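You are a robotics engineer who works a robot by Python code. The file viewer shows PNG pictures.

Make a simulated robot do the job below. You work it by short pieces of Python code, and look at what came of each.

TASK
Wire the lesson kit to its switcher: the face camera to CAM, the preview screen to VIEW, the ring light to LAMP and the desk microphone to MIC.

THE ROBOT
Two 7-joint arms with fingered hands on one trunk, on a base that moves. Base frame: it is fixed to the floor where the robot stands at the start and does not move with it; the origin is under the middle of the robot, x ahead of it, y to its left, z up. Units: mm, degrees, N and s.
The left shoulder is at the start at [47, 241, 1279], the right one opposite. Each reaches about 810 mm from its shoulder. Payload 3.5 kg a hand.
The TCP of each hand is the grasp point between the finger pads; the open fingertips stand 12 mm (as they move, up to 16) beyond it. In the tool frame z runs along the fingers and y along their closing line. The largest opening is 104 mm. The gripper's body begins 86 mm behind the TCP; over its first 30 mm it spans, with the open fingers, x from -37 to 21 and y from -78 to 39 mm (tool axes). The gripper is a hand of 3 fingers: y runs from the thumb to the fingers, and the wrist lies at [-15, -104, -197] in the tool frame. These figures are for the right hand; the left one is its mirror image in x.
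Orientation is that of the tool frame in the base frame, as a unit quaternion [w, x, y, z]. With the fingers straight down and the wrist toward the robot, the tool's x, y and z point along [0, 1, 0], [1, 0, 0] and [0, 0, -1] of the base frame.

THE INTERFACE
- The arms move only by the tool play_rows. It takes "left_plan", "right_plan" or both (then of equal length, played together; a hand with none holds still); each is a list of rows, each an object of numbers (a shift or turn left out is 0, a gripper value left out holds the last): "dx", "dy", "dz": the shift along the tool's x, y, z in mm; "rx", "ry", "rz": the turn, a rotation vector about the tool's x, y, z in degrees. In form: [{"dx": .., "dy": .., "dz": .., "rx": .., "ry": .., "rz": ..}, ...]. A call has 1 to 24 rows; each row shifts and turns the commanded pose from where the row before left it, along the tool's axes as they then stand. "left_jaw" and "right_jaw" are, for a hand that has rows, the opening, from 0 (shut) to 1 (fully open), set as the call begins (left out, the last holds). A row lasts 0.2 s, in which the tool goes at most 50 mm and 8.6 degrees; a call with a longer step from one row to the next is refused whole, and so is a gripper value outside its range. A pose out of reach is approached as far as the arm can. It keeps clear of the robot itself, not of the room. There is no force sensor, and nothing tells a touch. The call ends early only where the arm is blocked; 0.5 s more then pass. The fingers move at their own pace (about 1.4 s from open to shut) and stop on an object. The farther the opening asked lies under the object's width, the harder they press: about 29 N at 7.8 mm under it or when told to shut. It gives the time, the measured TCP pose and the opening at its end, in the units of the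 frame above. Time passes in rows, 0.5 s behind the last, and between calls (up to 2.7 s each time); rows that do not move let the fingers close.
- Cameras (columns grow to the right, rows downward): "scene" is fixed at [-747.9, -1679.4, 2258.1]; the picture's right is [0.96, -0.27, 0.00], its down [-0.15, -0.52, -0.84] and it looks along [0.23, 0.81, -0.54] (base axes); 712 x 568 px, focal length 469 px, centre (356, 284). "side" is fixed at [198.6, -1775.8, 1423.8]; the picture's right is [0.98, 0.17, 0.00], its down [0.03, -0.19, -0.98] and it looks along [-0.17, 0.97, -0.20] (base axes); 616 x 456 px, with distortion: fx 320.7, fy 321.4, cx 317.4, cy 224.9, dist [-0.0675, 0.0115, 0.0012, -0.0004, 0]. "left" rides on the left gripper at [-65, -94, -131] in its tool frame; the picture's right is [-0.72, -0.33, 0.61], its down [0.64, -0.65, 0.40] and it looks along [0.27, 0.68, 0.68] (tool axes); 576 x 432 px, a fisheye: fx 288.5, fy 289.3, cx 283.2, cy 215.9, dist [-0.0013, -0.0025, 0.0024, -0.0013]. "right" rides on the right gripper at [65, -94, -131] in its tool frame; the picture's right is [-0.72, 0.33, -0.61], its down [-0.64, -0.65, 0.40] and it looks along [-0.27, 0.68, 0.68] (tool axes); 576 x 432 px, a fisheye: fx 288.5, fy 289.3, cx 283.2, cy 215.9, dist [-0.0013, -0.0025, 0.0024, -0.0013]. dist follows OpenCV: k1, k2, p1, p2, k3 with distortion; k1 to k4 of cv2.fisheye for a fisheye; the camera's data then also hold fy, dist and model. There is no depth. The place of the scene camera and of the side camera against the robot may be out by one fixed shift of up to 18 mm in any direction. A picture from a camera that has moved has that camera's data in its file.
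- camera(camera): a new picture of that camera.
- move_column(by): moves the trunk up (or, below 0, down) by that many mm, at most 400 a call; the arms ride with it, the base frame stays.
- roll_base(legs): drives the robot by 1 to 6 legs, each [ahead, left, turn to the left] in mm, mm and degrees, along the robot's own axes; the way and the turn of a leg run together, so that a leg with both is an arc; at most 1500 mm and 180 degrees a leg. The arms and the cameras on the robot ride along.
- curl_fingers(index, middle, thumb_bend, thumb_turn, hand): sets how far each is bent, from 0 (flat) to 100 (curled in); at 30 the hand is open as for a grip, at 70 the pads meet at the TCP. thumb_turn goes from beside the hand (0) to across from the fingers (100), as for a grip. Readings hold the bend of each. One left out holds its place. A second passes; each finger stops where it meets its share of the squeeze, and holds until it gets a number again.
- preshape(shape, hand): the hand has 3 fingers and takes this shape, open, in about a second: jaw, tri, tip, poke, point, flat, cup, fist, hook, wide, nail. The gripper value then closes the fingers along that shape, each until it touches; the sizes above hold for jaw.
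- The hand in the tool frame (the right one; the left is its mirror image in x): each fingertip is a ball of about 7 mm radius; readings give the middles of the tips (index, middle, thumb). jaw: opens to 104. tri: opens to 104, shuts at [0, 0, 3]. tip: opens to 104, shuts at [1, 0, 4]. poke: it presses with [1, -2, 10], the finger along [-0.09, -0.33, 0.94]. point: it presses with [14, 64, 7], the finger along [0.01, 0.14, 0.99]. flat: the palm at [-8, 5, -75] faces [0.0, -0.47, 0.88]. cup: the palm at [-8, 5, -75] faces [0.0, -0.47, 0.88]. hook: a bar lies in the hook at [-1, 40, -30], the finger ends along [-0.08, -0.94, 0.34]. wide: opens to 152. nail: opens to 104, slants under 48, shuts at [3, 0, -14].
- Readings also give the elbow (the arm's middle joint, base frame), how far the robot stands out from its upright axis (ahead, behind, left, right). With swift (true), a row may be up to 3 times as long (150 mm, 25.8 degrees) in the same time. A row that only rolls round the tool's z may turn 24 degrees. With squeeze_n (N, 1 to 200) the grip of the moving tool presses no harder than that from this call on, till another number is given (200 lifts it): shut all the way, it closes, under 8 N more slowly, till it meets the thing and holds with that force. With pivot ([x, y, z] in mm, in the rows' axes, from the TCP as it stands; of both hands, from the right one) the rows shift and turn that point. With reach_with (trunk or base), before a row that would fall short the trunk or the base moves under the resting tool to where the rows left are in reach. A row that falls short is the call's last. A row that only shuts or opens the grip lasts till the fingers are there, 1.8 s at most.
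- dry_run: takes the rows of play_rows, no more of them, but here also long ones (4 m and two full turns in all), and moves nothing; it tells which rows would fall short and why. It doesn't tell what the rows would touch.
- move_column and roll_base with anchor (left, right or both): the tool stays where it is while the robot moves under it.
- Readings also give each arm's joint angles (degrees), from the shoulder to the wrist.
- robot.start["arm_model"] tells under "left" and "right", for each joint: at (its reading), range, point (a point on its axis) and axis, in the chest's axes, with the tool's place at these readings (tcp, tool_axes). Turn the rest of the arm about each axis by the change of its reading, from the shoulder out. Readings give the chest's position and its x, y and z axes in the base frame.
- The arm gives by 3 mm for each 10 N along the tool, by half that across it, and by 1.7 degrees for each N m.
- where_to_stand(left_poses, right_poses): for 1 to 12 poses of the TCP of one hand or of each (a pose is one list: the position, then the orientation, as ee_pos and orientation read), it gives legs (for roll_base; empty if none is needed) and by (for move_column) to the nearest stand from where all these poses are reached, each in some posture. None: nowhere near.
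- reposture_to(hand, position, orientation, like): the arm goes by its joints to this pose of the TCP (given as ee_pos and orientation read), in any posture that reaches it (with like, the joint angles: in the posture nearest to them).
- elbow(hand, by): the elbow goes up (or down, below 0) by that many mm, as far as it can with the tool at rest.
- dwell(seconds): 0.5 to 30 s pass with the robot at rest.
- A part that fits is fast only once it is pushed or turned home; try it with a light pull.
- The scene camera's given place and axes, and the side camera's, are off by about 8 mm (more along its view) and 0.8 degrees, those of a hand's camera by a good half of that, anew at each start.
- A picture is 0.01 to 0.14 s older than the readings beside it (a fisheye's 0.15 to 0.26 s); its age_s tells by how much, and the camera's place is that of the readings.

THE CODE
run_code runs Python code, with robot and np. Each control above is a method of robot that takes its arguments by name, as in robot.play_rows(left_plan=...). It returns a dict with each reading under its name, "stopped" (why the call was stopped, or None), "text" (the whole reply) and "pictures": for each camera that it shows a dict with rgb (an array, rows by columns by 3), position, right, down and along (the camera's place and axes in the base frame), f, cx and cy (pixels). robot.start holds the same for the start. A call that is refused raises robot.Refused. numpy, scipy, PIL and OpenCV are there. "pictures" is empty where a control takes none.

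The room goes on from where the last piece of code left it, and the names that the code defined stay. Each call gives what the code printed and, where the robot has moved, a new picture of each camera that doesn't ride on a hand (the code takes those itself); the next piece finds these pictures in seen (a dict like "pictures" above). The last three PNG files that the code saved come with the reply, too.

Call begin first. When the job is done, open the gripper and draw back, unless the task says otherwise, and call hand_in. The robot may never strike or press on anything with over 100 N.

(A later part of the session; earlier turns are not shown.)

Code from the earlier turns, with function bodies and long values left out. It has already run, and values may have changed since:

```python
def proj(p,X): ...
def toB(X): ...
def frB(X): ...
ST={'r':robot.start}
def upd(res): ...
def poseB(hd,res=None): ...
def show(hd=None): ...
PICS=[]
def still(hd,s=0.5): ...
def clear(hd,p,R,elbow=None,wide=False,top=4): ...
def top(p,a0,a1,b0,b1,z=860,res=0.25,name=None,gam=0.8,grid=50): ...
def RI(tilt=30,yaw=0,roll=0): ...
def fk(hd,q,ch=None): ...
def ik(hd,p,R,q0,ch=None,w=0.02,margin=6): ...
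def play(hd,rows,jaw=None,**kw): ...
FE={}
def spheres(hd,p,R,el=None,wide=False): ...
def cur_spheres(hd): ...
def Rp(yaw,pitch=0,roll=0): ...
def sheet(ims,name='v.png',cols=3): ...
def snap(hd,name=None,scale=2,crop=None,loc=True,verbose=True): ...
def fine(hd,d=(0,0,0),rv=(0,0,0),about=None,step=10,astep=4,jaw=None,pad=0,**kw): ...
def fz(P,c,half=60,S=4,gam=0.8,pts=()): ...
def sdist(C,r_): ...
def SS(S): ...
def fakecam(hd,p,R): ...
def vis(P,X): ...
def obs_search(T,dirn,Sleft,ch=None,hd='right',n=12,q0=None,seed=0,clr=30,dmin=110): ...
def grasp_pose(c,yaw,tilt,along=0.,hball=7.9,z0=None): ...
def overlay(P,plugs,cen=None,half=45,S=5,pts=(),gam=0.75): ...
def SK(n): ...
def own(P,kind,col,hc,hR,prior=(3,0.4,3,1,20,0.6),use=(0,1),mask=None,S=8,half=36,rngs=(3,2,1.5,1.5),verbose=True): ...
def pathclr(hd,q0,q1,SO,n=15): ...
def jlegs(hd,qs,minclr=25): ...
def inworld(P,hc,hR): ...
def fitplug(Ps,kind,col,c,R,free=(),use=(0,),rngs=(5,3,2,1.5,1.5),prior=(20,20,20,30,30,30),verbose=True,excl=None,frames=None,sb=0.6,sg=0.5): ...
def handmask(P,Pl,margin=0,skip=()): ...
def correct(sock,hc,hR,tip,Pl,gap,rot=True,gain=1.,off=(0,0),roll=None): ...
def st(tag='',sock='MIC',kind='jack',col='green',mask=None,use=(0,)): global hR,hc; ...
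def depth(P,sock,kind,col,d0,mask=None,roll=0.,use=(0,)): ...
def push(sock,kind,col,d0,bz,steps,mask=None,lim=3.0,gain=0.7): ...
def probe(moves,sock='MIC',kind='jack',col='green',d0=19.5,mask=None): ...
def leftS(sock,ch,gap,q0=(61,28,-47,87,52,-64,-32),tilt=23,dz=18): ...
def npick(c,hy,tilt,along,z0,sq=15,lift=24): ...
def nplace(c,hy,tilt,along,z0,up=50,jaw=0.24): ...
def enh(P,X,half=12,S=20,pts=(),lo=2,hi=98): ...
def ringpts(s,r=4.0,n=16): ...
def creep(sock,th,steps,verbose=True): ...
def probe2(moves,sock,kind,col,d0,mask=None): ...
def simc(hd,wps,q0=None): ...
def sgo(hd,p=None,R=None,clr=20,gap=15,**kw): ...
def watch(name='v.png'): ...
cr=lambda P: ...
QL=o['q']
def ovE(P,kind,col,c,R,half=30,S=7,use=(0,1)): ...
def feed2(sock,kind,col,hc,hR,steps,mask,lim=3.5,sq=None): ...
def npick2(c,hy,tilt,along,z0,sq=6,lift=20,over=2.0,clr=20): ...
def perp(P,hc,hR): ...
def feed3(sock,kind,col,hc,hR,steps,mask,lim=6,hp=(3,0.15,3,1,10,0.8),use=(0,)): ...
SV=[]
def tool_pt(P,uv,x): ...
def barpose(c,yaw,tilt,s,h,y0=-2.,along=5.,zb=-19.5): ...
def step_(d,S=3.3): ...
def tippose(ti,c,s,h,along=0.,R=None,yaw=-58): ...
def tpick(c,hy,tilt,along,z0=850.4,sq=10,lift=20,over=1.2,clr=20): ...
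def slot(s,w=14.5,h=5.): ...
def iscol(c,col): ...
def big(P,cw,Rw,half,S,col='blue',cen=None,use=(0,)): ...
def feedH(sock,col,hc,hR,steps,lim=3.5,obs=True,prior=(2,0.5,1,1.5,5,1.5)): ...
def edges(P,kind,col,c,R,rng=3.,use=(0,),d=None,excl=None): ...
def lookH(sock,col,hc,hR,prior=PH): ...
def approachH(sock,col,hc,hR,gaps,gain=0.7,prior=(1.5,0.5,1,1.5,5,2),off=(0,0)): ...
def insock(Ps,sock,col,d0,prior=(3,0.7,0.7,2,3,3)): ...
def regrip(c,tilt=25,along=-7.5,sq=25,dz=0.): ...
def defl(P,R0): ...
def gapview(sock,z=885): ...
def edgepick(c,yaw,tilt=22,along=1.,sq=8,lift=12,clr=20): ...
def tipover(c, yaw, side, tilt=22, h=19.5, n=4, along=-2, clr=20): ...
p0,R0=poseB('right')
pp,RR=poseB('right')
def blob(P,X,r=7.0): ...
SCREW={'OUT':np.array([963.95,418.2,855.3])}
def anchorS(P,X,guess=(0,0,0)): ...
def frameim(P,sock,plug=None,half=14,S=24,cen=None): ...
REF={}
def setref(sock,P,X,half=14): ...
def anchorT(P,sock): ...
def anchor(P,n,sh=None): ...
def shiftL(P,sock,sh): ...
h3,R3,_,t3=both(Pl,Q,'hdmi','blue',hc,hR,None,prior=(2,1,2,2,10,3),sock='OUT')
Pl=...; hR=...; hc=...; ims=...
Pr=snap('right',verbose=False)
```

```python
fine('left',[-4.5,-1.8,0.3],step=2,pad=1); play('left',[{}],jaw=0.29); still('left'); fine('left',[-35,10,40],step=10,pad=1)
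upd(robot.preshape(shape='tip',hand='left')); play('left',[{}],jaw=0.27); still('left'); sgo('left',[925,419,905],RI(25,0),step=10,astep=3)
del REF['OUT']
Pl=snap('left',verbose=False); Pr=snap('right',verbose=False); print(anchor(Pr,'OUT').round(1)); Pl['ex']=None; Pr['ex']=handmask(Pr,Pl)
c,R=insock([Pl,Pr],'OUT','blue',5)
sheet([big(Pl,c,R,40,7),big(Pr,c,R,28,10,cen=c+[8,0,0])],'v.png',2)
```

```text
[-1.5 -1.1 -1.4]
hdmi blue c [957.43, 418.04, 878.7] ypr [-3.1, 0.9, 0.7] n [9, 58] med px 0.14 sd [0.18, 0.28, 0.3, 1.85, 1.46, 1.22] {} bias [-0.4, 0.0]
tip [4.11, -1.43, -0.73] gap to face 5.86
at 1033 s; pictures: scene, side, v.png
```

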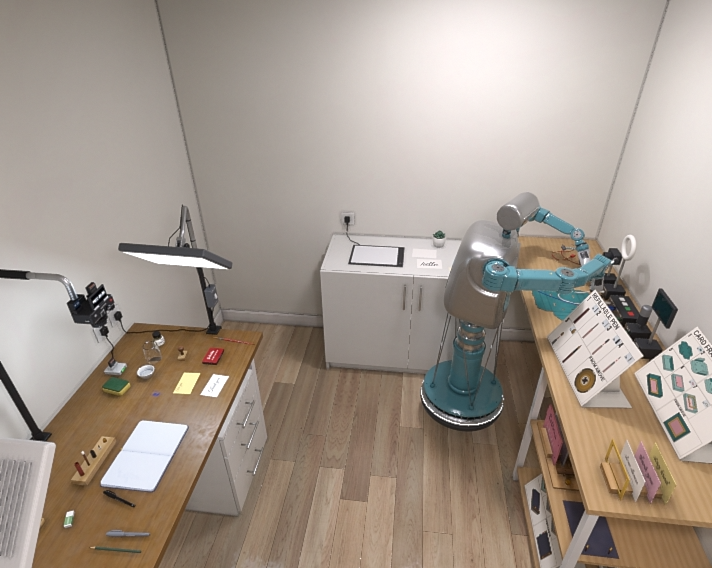

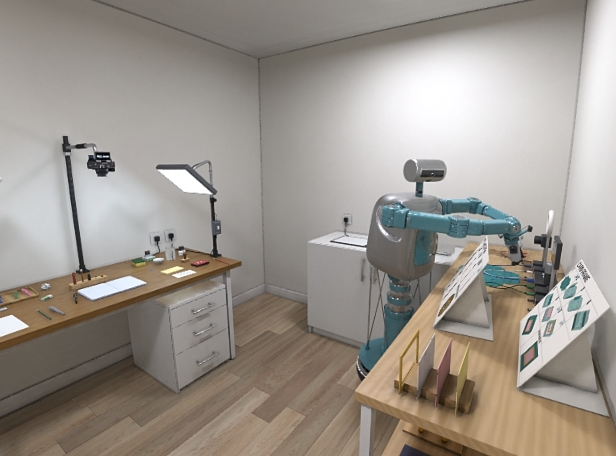

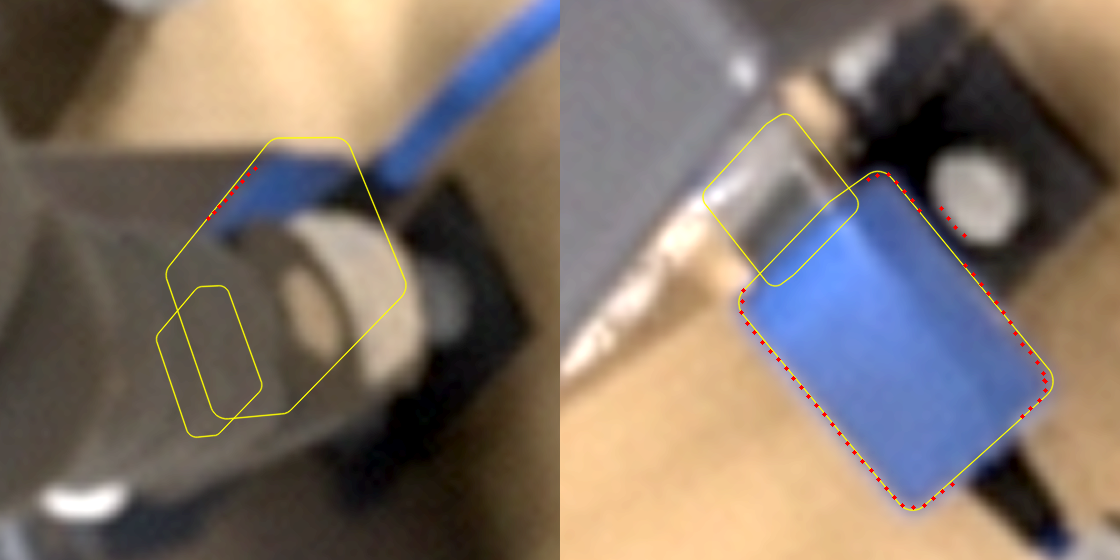

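```python
hc,hR,Pl=regrip(np.array([957.6,418.2,879.8])); print(hc.round(1))
hc,hR,im=own(Pl,'hdmi','blue',hc,hR,prior=(2,0.3,1,1.5,2,1.5),use=(0,),half=45,S=3.6); print(perp(Pl,hc,hR))
hc,hR,ims,Pl,_=feedH('OUT','blue',hc,hR,[(2,0.5,0),(2,0.7,0),(2,0.8,0),(1.5,0.6,0),(1.5,0.5,0),(1.5,0.5,0),(1.5,0.5,0),(1.5,0.4,0)],lim=10,obs=False); print(perp(Pl,hc,hR))
def gapview(sock,z=885,raw=None): 
    Pr=snap('right',verbose=False)
    if raw is None: anchor(Pr,sock,np.zeros(2))
    else: Pr['position']=Pr['position']+raw
    b=SK(sock)[1]; return (255*(top(Pr,945,985,b-17,b+17,z=z,res=0.09,grid=5)/255.)**0.7).astype(np.uint8)
sheet([im,ims[2],ims[-1],gapview('OUT',raw=np.array([-1.7,-1.6,-1.9]))],'v.png',4)
```

```text
servo err [-1.23, 0.4, -7.71] [-0.21, 0.09, 0.02] 1
  servo err [0.48, -1.42, -1.49] [-0.07, 0.17, -0.0] 1
  servo err [0.08, -0.05, 0.08] [-0.11, 0.15, -0.06] 2
tip [65.0, 100.0, 65.0, 100.0] [[-1.4, 15.0, 3.3], [8.9, -4.3, -57.3], [-1.4, -14.3, 3.0]] 16.7
[ 6.2 -0.   6.3]
own 883 hc [6.48, -0.11, 6.81] u [0.924, 0.014, 0.383] | world ypr [-0.7, 2.7, -1.2] tip [981.82, 418.0, 880.57] n 25
(8.7, 0.4)
own hc [6.07, -0.1, 6.16] ypr [-0.4, 4.6, -1.3] tip [4.29, -0.09, 0.94] w 16.7
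     [2, 0.5, 0] cmd 2 lag 1.8 slip 0.6 tcp [949.5, 418.2, 881.8] [-1.4, 8.8, -1.4]
own hc [5.65, -0.09, 5.9] ypr [-0.5, 4.8, -1.9] tip [4.49, 0.6, 1.05] w 17.3
     [2, 0.7, 0] cmd 4 lag 3.1 slip 1.1 tcp [950.3, 418.9, 881.9] [-2.1, 8.8, 0.1]
own hc [5.2, -0.09, 5.91] ypr [-0.2, 5.7, -3.0] tip [4.64, 0.01, 0.72] w 17.3
     [2, 0.8, 0] cmd 6 lag 4.5 slip 1.5 tcp [950.9, 418.2, 881.3] [-2.1, 8.8, -1.1]
own hc [4.83, -0.1, 5.93] ypr [0.0, 6.6, -3.5] tip [4.98, -0.42, 1.18] w 17.3
     [1.5, 0.6, 0] cmd 7.5 lag 5.3 slip 1.9 tcp [951.6, 417.7, 881.6] [-2.1, 8.8, -1.1]
own hc [4.22, -0.09, 5.75] ypr [0.2, 4.1, -3.9] tip [5.81, -0.6, 0.64] w 17.4
     [1.5, 0.5, 0] cmd 9.0 lag 5.4 slip 2.5 tcp [952.9, 417.4, 882.2] [-2.1, 8.8, -1.1]
own hc [4.07, -0.09, 5.38] ypr [0.2, 5.5, -4.2] tip [5.41, -0.08, 1.41] w 17.4
     [1.5, 0.5, 0] cmd 10.5 lag 7.0 slip 2.8 tcp [952.9, 418.0, 882.1] [-2.1, 8.8, -3.2]
own hc [4.14, -0.09, 5.48] ypr [0.8, 5.2, -5.2] tip [9.07, -0.37, 0.91] w 17.4
     [1.5, 0.5, 0] cmd 12.0 lag 4.9 slip 2.7 tcp [956.4, 417.4, 881.8] [-2.1, 8.8, -3.2]
own hc [4.11, -0.09, 5.26] ypr [1.0, 6.0, -5.8] tip [9.39, 0.61, 2.08] w 17.4
     [1.5, 0.4, 0] cmd 13.5 lag 5.9 slip 2.8 tcp [956.9, 418.3, 882.5] [-2.1, 8.8, -3.2]
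(7.2, 0.0)
at 1045 s; pictures: scene, side, v.png
```

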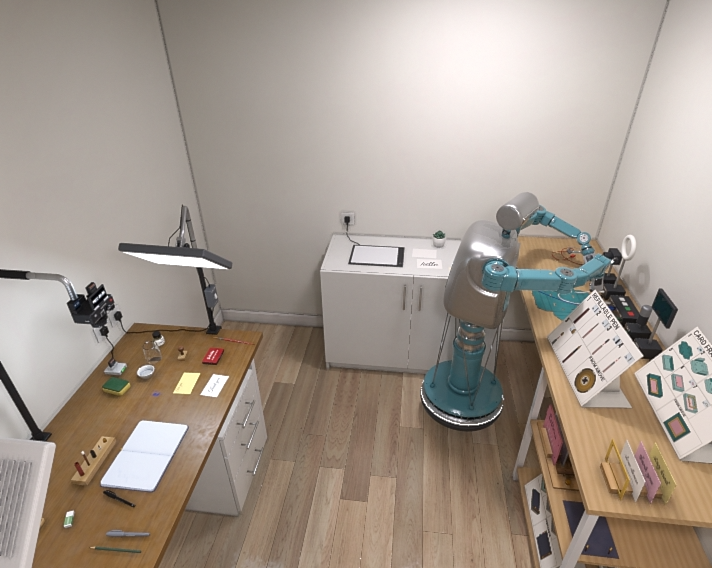

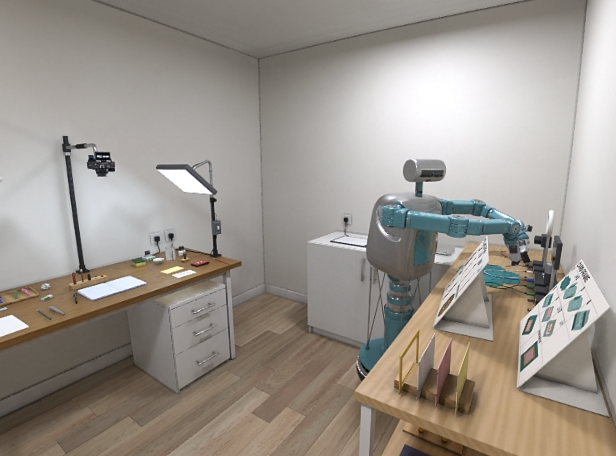

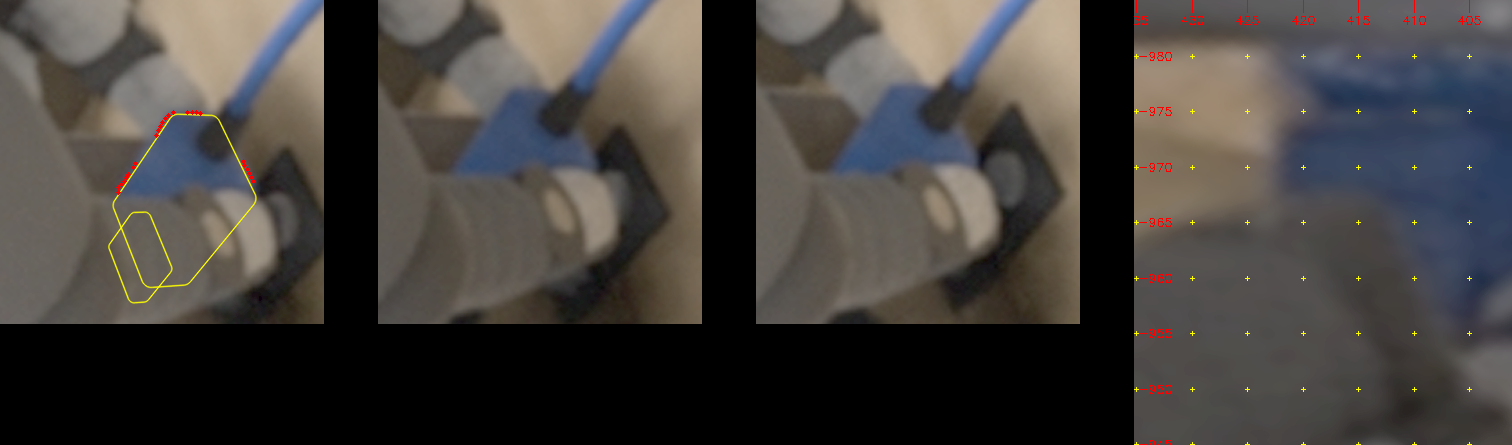

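```python
for s in [(2,0.6,0),(-8,-4.8,0),(-3.5,-1,0),(7.5,2.5,0),(-4,-1.5,0)]:
    fine('left',s,step=2.5,pad=1); Pl=snap('left',verbose=False); print(s,Pl['T'][0].round(1),defl(Pl,RI(25,0)))
play('left',[{}],jaw=0.27); still('left'); fine('left',[-18,0,22],step=8,pad=1); P1=snap('left',verbose=False); P1['ex']=None
fine('left',[-25,30,20],step=12,pad=1)
Pl=snap('left',verbose=False); Pr=snap('right',verbose=False); print(anchor(Pr,'OUT').round(1)); Pl['ex']=None; Pr['ex']=handmask(Pr,Pl)
c,R=insock([P1,Pl,Pr],'OUT','blue',9)
sheet([big(P1,c,R,40,6),big(Pl,c,R,40,6),big(Pr,c,R,28,9,cen=c+[8,0,0])],'v.png',3)
```

```text
(2, 0.6, 0) [957.5 419.5 882.8] [-0.45, 0.88, -0.33]
(-8, -4.8, 0) [954.6 418.6 882.4] [-0.33, 0.2, 0.17]
(-3.5, -1, 0) [954.1 417.7 882.3] [-0.38, 0.09, 0.35]
(7.5, 2.5, 0) [955.4 418.1 882.6] [-0.37, 0.64, 0.02]
(-4, -1.5, 0) [955.2 417.9 882.4] [-0.4, 0.48, 0.05]
[-1.6 -2.5 -2.5]
hdmi blue c [967.17, 415.61, 876.35] ypr [1.4, 1.7, -1.4] n [18, 40, 45] med px 0.14 sd [0.21, 0.09, 0.1, 1.47, 0.82, 0.72] {} bias [0.9, 0.7, 0.4]
tip [13.87, -1.99, -2.75] gap to face -3.88
at 1054 s; pictures: scene, side, v.png
```

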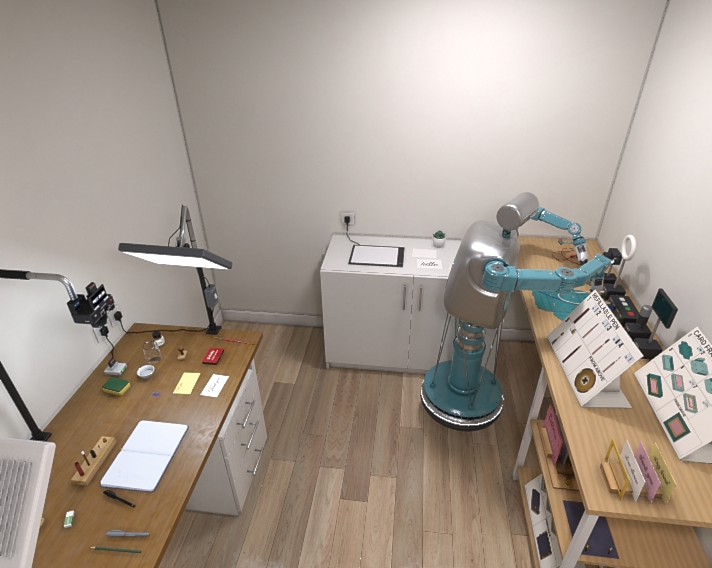

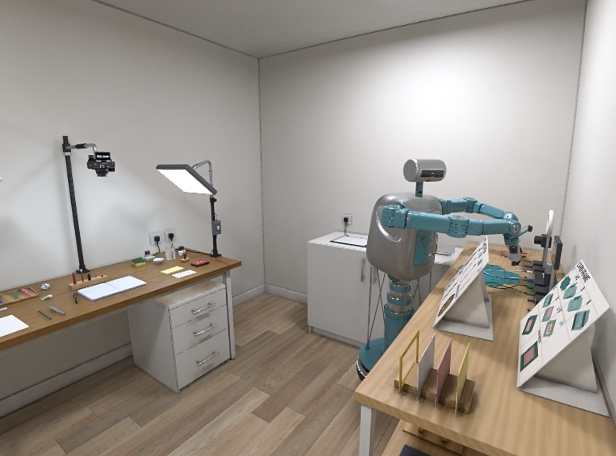

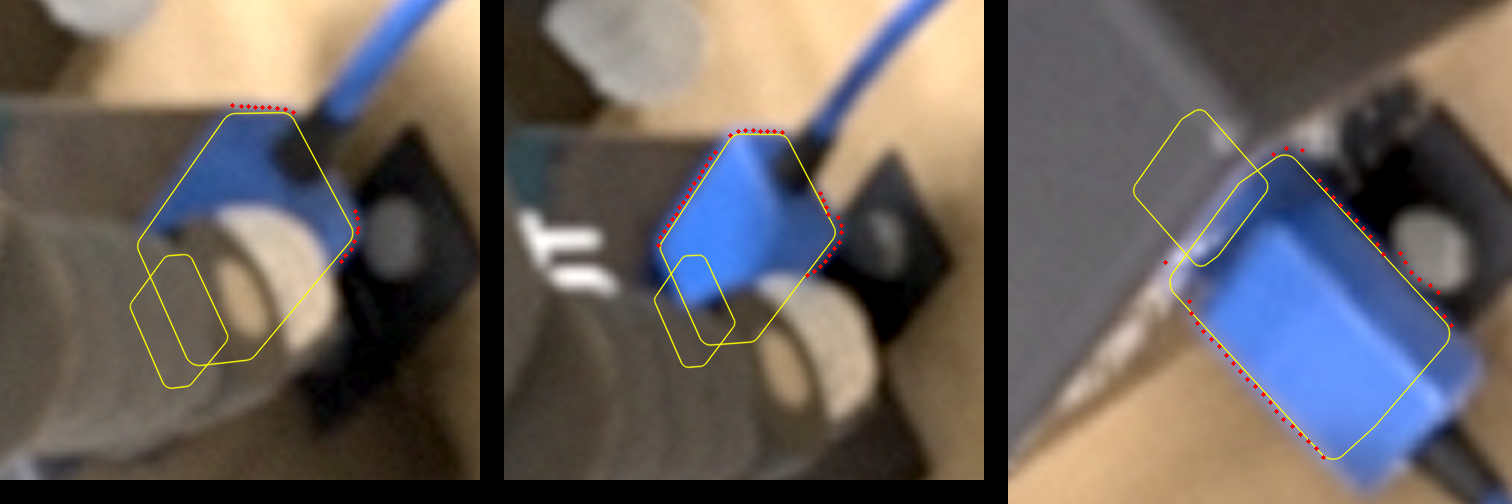

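```python
def rect(P,sock,z=885): b=SK(sock)[1]; return (255*(top(P,938,986,b-20,b+20,z=z,res=0.08,grid=5)/255.)**0.7).astype(np.uint8)
Pc=[p for p in PICS[810:818] if p['hand']=='right'][-1]
sheet([rect(Pr,'OUT'),rect(Pc,'CAM'),big(Pr,SK('OUT')+[-14.5,0,0],Rp(0),28,10,cen=SK('OUT')-[8,0,0])],'v.png',3)
```

```text
at 1054 s; pictures: v.png
```

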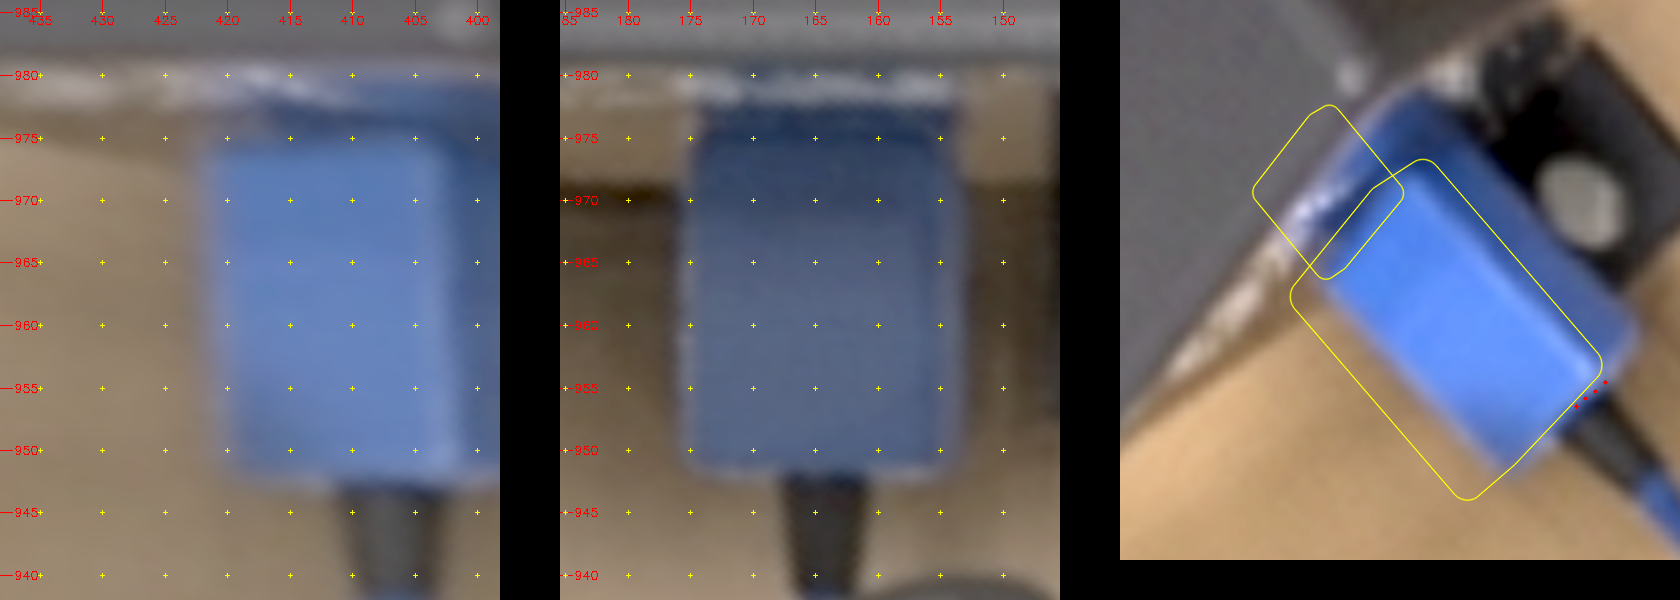

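```python
still('left',1.0); Pr=snap('right',verbose=False); print(anchorS(Pr,SCREW['OUT'],(1,4.5,0)).round(1))
sgo('left',[900,470,935],RI(20,-10),step=20); still('left'); Pl=snap('left',verbose=False)
sheet([rect(Pr,'OUT'),big(Pr,SK('OUT')+[-14.5,0,0],Rp(0),28,10,cen=SK('OUT')-[8,0,0]),big(Pl,SK('OUT')+[-14.5,0,0],Rp(0),40,7,cen=SK('OUT')-[8,0,0])],'v.png',3)
```

```text
[-1.6 -2.6 -2.5]
at 1056 s; pictures: scene, side, v.png
```

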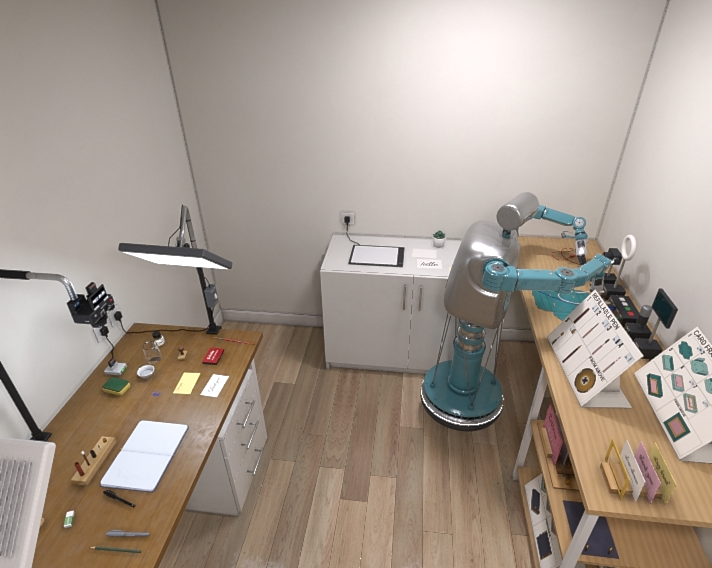

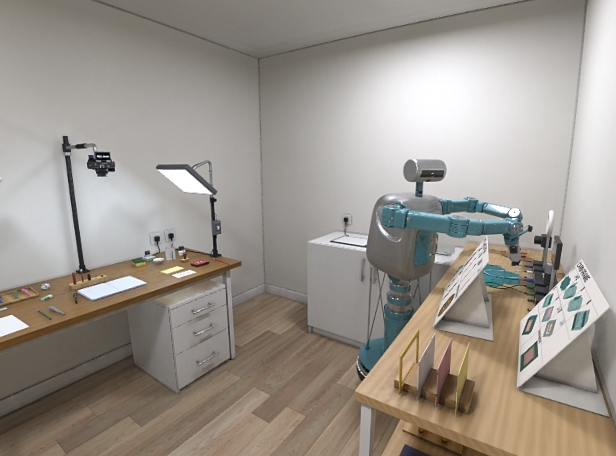

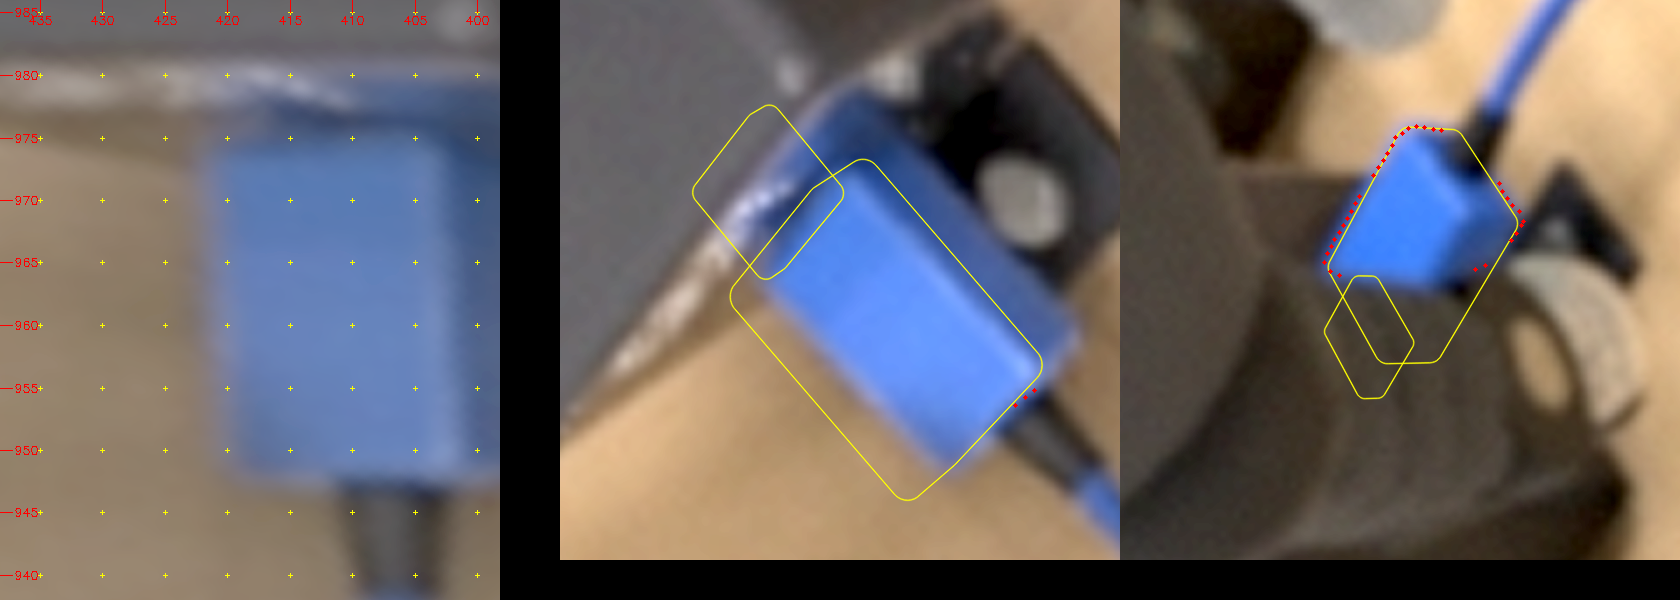

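```python
pQL,RQL=p0.copy(),R0.copy(); print(pQL,RQL[:,2].round(2))
sgo('left',[860,560,990],RI(20,0),step=30)
print(simc('right',[(pQL,RQL)]))
sgo('right',pQL,RQL,clr=25,step=25,astep=4); show('right'); pp,RR=poseB('right'); print(clear('right',pp,RR,toB(ST['r']['right_elbow'])))
print(simc('left',[(np.array([900,650,960.]),RI(20,30))]))
sgo('left',[900,650,960],RI(20,30),step=30); P1=snap('left','l.png',2); show('left')
sheet([top(P1,700,1120,450,930,z=855,res=0.5,grid=50)],'v.png',1)
```

```text
[893.  41. 958.] [ 0.   0.4 -0.9]
(0.0011843883096775423, (12, 'board1_8', 'fore'), np.float64(263.83859807483753), array([ 107.1,    3. , -100.3,   63.3,   87.9,  -88.6,  127.4]))
Traceback (most recent call last):
  File "code266", line 4, in <module>
    sgo('right',pQL,RQL,clr=25,step=25,astep=4); show('right'); pp,RR=poseB('right'); print(clear('right',pp,RR,toB(ST['r']['right_elbow'])))
    ~~~^^^^^^^^^^^^^^^^^^^^^^^^^^^^^^^^^^^^^^^^
  File "code136", line 16, in sgo
    if e>3 or w[0]<clr or g<gap: raise Short('not run: err %.1f worst %s gap %.0f q %s'%(e,w,g,q.round()))
                                 ^^^^^^^^^^^^^^^^^^^^^^^^^^^^^^^^^^^^^^^^^^^^^^^^^^^^^^^^^^^^^^^^^^^^^^^^^
Short: not run: err 0.0 worst (12, 'board1_8', 'fore') gap 264 q [ 107.    3. -100.   63.   88.  -89.  127.]
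at 1057 s; pictures: scene, side
```

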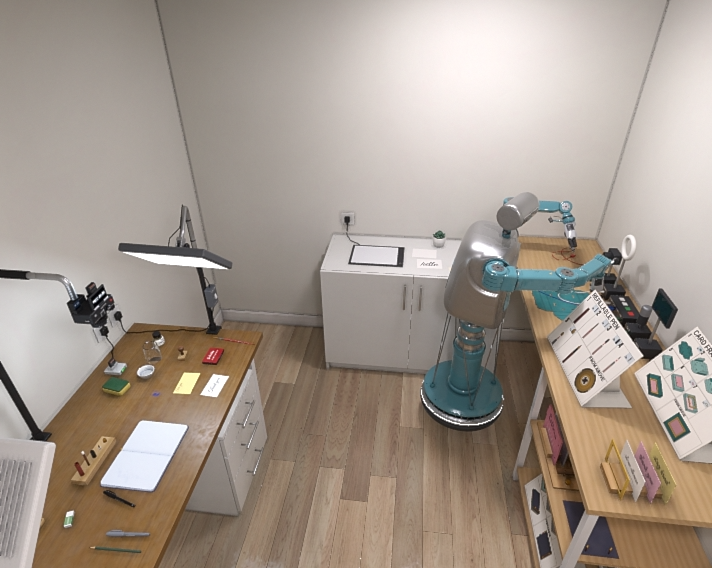

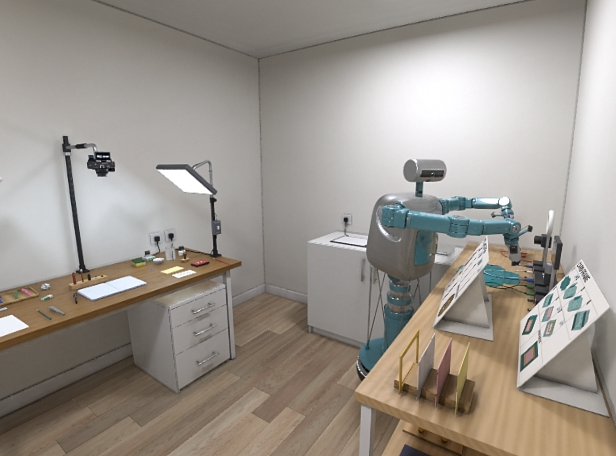

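```python
show('right'); pp,RR=poseB('right'); print(clear('right',pp,RR,toB(ST['r']['right_elbow'])))
SLv,q_,e_=leftS('VIEW',None,45,q0=[104,37,-114,91,84,-25,-27],tilt=25,dz=5); CL,rL=SS(SLv); qc=np.array(ST['r']['right_joint angles'])
for nme in ('QL','QM','QV','QLV','QPARK'):
    q=np.array(globals()[nme],float); p,R,pts,_=fk('right',q); C,r_=SS(spheres('right',p,R,pts[3])); Pf=fakecam('right',p,R)
    print(nme,q.round(),'tcp',p.round(),'cam',toB(Pf['position']).round(),'clr',round(float(sdist(C,r_).min())),'gap',round(float((np.linalg.norm(C[:,None]-CL[None],axis=2)-r_[:,None]-rL[None]).min())),'vis',round(vis(Pf,SK('VIEW'))),'path',pathclr('right',qc,q,cur_spheres('left')))
```

```text
right B [891.9 279.1 943.7] x [0.983, 0.08, 0.167] y [0.185, -0.504, -0.844] z [0.017, 0.86, -0.51] w 14.1 J [94.2, -16.6, -87.8, 44.6, 94.4, -67.6, 128.6] elbow [ 643.   -21.4 1134.4]
t 1057.3 baseB [326.  185.9] hdg -13.7 chest [ 384.4  172.1 1165.7] tilt 9.4 [-260.0, 494.0]
[('board1_8', (38, 'fore')), ('board1_7', (39, 'fore')), ('board1_6', (48, 'fore')), ('ring', (56, 0))]
QL [ 123.   -4. -129.   62.  117.  -71.  123.] tcp [896.  43. 964.] cam [ 938.   83. 1122.] clr 55 gap 25 vis 113 path (37, 240)
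QM [ 114.   14. -102.   74.   59.  -29.  -29.] tcp [1030.   35. 1117.] cam [ 869.  -16. 1122.] clr 55 gap 116 vis 19 path (16, 240)
QV [117.  25. -82. 104.  64. -35.  14.] tcp [ 868.  144. 1225.] cam [ 714.   76. 1232.] clr 143 gap 112 vis 24 path (24, 240)
QLV [ 125.   14. -101.  101.   93.  -55.   85.] tcp [ 791.  160. 1062.] cam [ 729.  169. 1218.] clr 114 gap 22 vis -20 path (33, 240)
QPARK [108.  42. -80. 133.  69. -44.  42.] tcp [ 719.  110. 1112.] cam [ 583.   44. 1187.] clr 110 gap 123 vis 45 path (11, 240)
at 1057 s; pictures: none, as the robot has not moved
```

```python
o1=obs_search(SK('VIEW')-[8,0,0],[-0.12,-0.35,0.93],[(c_,r_+8) for c_,r_ in SLv],n=5,q0=QL,clr=48)
QW=o1[0]['q']; print(pathclr('right',qc,QW,cur_spheres('left')),pathclr('right',QL,QW,cur_spheres('left')))
p,R,_,_=fk('right',QW); Pf=fakecam('right',p,R); print([(n,proj(Pf,frB(FE[n]['X'])).round().tolist()) for n in ('btn0','btn1','btn2','btn3')],proj(Pf,frB(SK('VIEW'))).round())
```

```text
78 q [ 120.  -12. -137.   57.  120.  -85.  135.] tcp [867.   7. 936.] z [-0.01, 0.17, -0.98] el [ 637.  -55. 1246.] clr 46 gap 34 v [-29. -53. 195.] D 204 vis 33
92 q [ 122.   -9. -137.   56.  131.  -83.  126.] tcp [855.  24. 945.] z [-0.1, 0.35, -0.93] el [ 634.  -68. 1255.] clr 46 gap 34 v [-29. -61. 207.] D 217 vis 36
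93 q [ 121.   -9. -134.   61.  111.  -81.  131.] tcp [880.  -3. 944.] z [0.01, 0.14, -0.99] el [ 635.  -67. 1254.] clr 46 gap 42 v [-34. -46. 203.] D 211 vis 35
(41, 240) (46, 401)
[('btn0', [-82.0, 403.0]), ('btn1', [-72.0, 352.0]), ('btn2', [-51.0, 295.0]), ('btn3', [-18.0, 235.0])] [ 22. 338.]
at 1057 s; pictures: none, as the robot has not moved
```

```python
p,R,_,_=fk('right',np.array(QL,float)); QW,e=ik('right',p+[0,-15,10],R,np.array(QL,float)); p,R,pts,_=fk('right',QW); C,r_=SS(spheres('right',p,R,pts[3])); Pf=fakecam('right',p,R)
print(QW.round(),e,'clr',sdist(C,r_).min().round(),'gap',(np.linalg.norm(C[:,None]-CL[None],axis=2)-r_[:,None]-rL[None]).min().round(),'vis',round(vis(Pf,SK('VIEW'))),pathclr('right',qc,QW,cur_spheres('left')))
jlegs('right',[(qc+QW)/2,QW],minclr=30); show('right')
sgo('left',[900,650,960],RI(20,30),step=30); P1=snap('left','l.png',2); show('left')
sheet([top(P1,700,1120,450,930,z=855,res=0.5,grid=50)],'v.png',1)
```

```text
[ 124.   -2. -129.   64.  117.  -72.  122.] 0.0003412060892150712 clr 56.0 gap 43.0 vis 103 (35, 240)
[ 109.   -9. -108.   54.  106.  -70.  125.] [101.7, -8.3, -94.1, 53.6, 90.3, -77.8, 126.3] (35, 240) [('board1_8', (22, 'fore'))]
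Traceback (most recent call last):
  File "code269", line 3, in <module>
    jlegs('right',[(qc+QW)/2,QW],minclr=30); show('right')
    ~~~~~^^^^^^^^^^^^^^^^^^^^^^^^^^^^^^^^^^
  File "code80", line 5, in jlegs
    if min(c_)<minclr: raise Short('path clearance %s'%(c_,))
                       ^^^^^^^^^^^^^^^^^^^^^^^^^^^^^^^^^^^^^^
Short: path clearance (25, 328)
at 1058 s; pictures: scene, side
```

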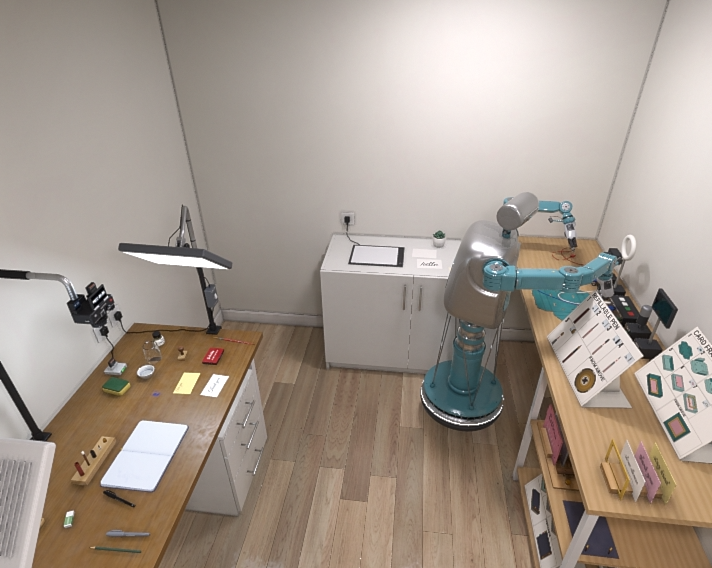

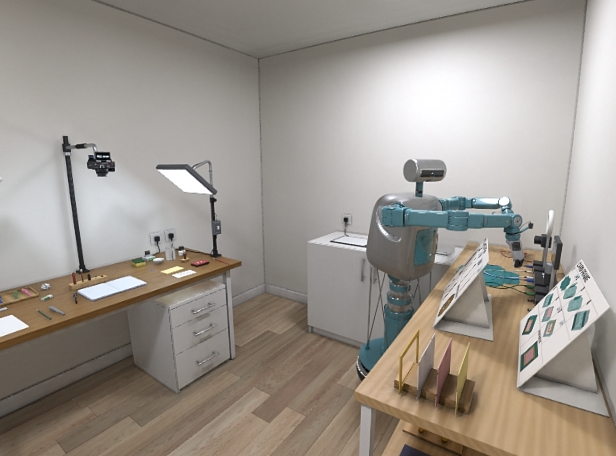

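```python
upd(robot.elbow(hand='right',by=45)); show('right'); pp,RR=poseB('right'); print(clear('right',pp,RR,toB(ST['r']['right_elbow'])))
qc=np.array(ST['r']['right_joint angles']); print(pathclr('right',qc,QW,cur_spheres('left')))
jlegs('right',[QW],minclr=30); show('right')
```

```text
right B [900.8 174.8 950.3] x [0.962, 0.2, 0.184] y [0.272, -0.73, -0.627] z [0.009, 0.653, -0.757] w 14.1 J [112.1, -11.3, -115.7, 53.2, 114.1, -65.9, 123.4] elbow [ 642.   -52.  1215.5]
t 1059.5 baseB [326.  185.9] hdg -13.7 chest [ 382.3  172.1 1167.4] tilt 9.3 [-260.0, 494.0]
[('board1_8', (48, 'fore')), ('board1_7', (69, 'fore')), ('sw', (70, 10)), ('ring', (82, 0))]
(51, 328)
[ 124.   -2. -129.   64.  117.  -72.  122.] [122.4, -0.4, -124.7, 64.2, 112.9, -74.1, 123.2] (51, 328) [('board1_8', (53, 'fore'))]
right B [894.8  27.9 977.1] x [0.982, 0.158, 0.1] y [0.185, -0.896, -0.404] z [0.026, 0.416, -0.909] w 14.1 J [122.4, -0.4, -124.7, 64.2, 112.9, -74.1, 123.2] elbow [ 626.3 -108.  1267.5]
t 1060.5 baseB [326.  185.9] hdg -13.7 chest [ 383.5  172.3 1164.1] tilt 9.4 [-260.0, 494.0]
at 1061 s; pictures: scene, side
```

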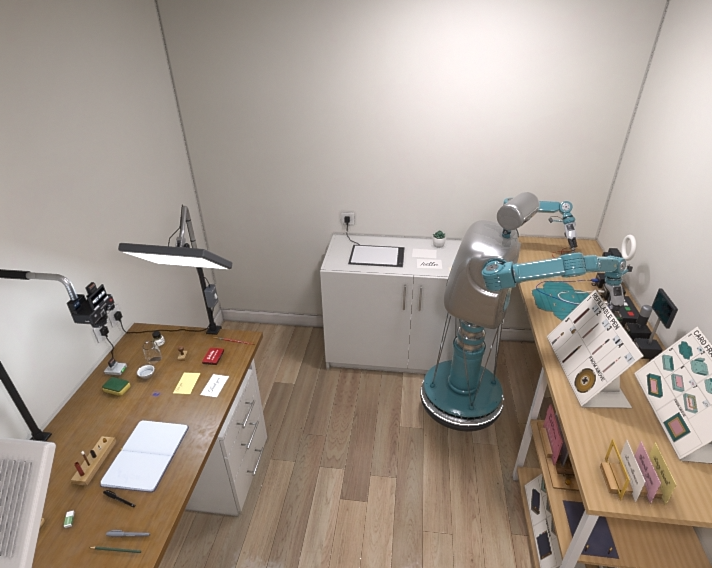

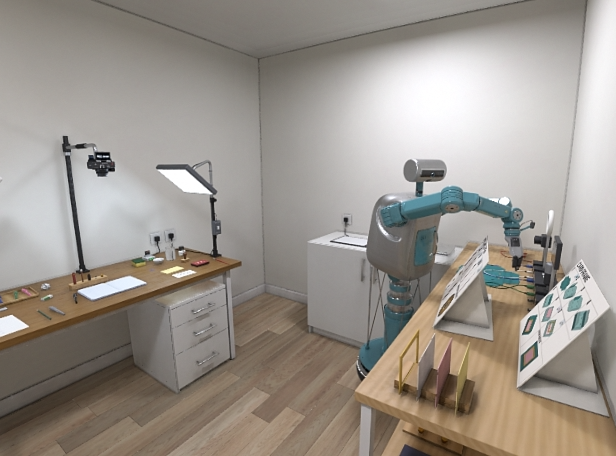

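```python
print(simc('left',[(np.array([900,650,960.]),RI(20,30))]))
sgo('left',[900,650,960],RI(20,30),step=30); P1=snap('left','l.png',2); show('left')
sheet([top(P1,700,1120,450,930,z=855,res=0.5,grid=50)]+[top(SV[-1],700,1120,450,930,z=855,res=0.5,grid=50)],'v.png',2)
```

```text
(0.0002566837363670909, (136, 'camhead', 8), np.float64(462.7738063107253), array([106.3,  97.6, -97.7,  86.2, 115. , -55.5, -72.5]))
 loc 904 ['wPOWER', 'wLAMP', 'btn1'] d [-2.02, -0.05, 0.03, -0.01, 0.04, -0.36] res 0.04
left B [902.4 651.  960.3] x [0.812, 0.472, 0.345] y [0.502, -0.865, 0.001] z [0.299, 0.172, -0.939] w 30.7 J [104.2, 97.3, -96.0, 85.7, 115.6, -55.1, -72.9] elbow [ 521.8  694.9 1158.7]
t 1061.8 baseB [326.  185.9] hdg -13.7 chest [ 383.2  172.6 1165.3] tilt 9.4 [-260.0, 494.0]
at 1062 s; pictures: scene, side, l.png, v.png
```

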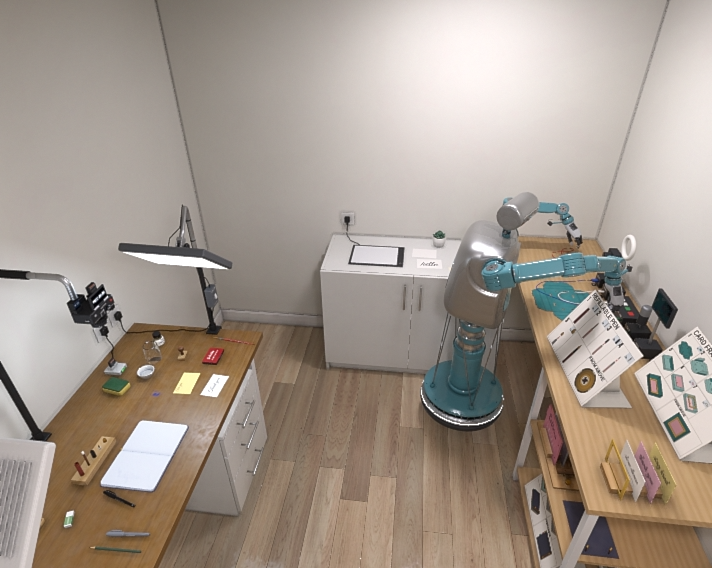

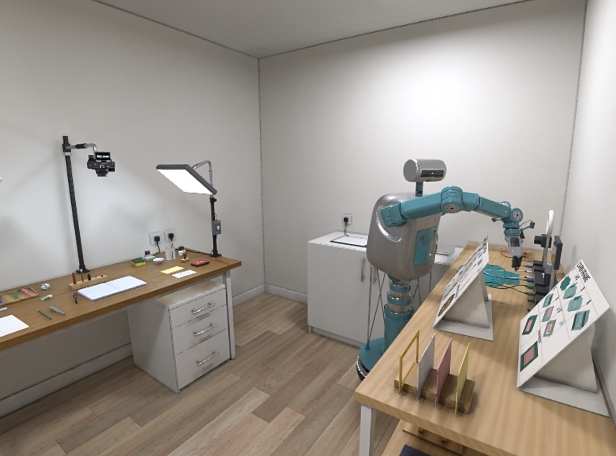

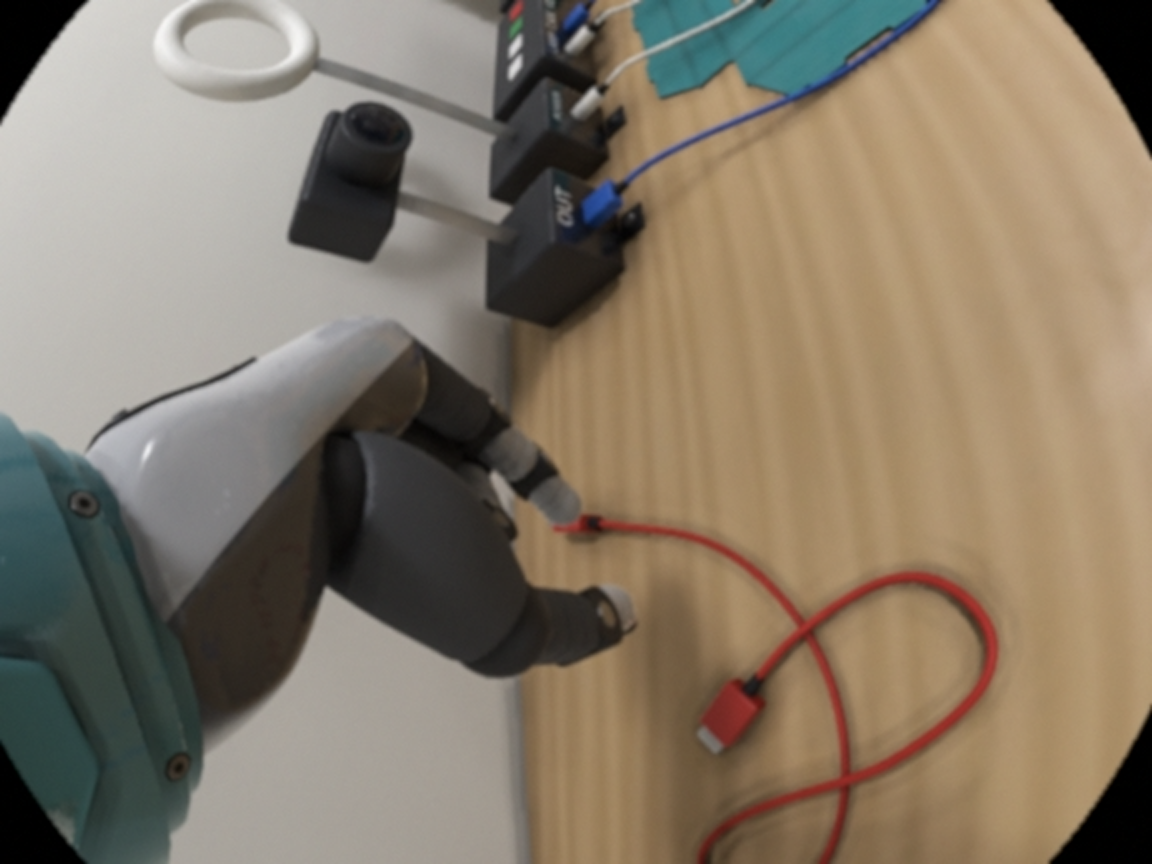

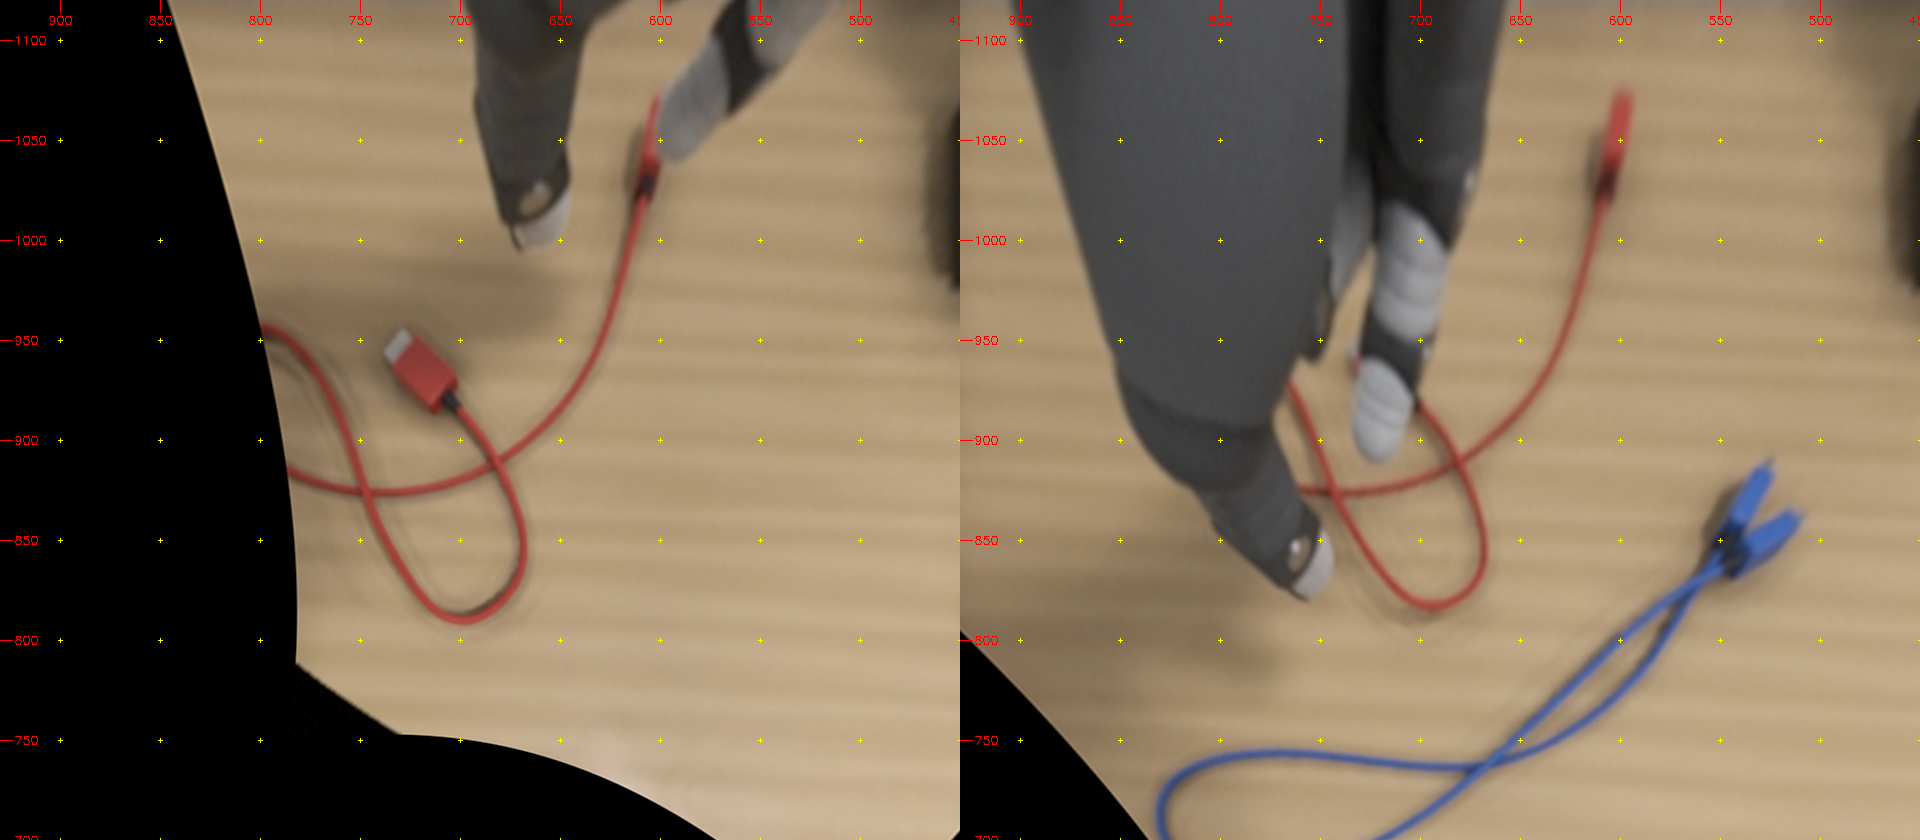

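```python
cR1=np.array([1045,605,860.4])
for tl in (22,30,38,44):
    p_,R_=grasp_pose(cR1,-8,tl,along=0,hball=12); print(tl,simc('left',[(p_+[-30,0,50],R_),(p_,R_)]))
```

```text
22 (33.98939702707323, (67, 'wall', 3), np.float64(435.8331254990188), array([  85.1,   48.6,  -87.3,   11.3,  137.8,  -78.8, -136.4]))
30 (21.992162566786163, (73, 'wall', 11), np.float64(444.0674425123549), array([  83.5,   49.8,  -91.1,   11.3,  147.8,  -76.9, -143.7]))
38 (11.766322339128525, (75, 'wall', 11), np.float64(452.6634330631538), array([  81. ,   51. ,  -91.8,   11.3,  156.2,  -75.6, -151.6]))
44 (5.472734606832318, (77, 'wall', 11), np.float64(459.3090011988086), array([  78.6,   51.8,  -91.5,   11.4,  162.3,  -74.9, -158. ]))
at 1062 s; pictures: none, as the robot has not moved
```

```python
for yw,tl in ((5,35),(10,32),(15,30)):
    p_,R_=grasp_pose(cR1,yw,tl,along=-3,hball=12); print(yw,tl,simc('left',[(p_+[-30,0,50],R_),(p_,R_)]))
p_,R_=grasp_pose(cR1,10,34,along=-3,hball=12)
sgo('left',p_+[-55,5,50],RI(28,15),step=30); P2=snap('left',verbose=False)
sgo('left',p_+[-8,0,30],R_,step=20); P3=snap('left',verbose=False); P2['ex']=None; P3['ex']=None
cR1,RR1,_=fitplug([P2,P3],'hdmi','red',cR1,Rp(-8,0,90),rngs=(8,5,3,2,1.5))
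sheet([overlay(p,[('hdmi',cR1,RR1)],half=60,S=5,gam=0.6) for p in (P2,P3)],'v.png',2); show('left')
```

```text
5 35 (0.012642676408275487, (81, 'wall', 10), np.float64(498.0215452345243), array([  82.6,   61.2,  -93.7,   34.2,  152.9,  -58.1, -134.4]))
10 32 (0.009967900316544829, (78, 'wall', 10), np.float64(494.39888264235765), array([  83.7,   62.4,  -93.9,   38.3,  148.7,  -54.1, -125.4]))
15 30 (0.008172678886496802, (74, 'wall', 10), np.float64(491.1668225593362), array([  84.5,   63.9,  -94.3,   42.8,  144.9,  -49.7, -117. ]))
hdmi red c [1042.22, 604.21, 857.27] ypr [-8.4, 2.4, 90.2] n [19, 63] med px 0.14 sd [1.11, 0.49, 0.8, 1.17, 0.55, 1.54] {} bias [-0.5, 0.1]
left B [1031.7  603.7  895.3] x [0.814, 0.138, 0.563] y [0.169, -0.986, -0.003] z [0.555, 0.098, -0.826] w 30.7 J [90.9, 69.2, -99.9, 50.4, 147.6, -49.7, -122.4] elbow [ 654.1  632.2 1135.2]
t 1064.2 baseB [326.  185.9] hdg -13.7 chest [ 383.3  172.6 1165.3] tilt 9.4 [-260.0, 494.0]
at 1064 s; pictures: scene, side, v.png
```

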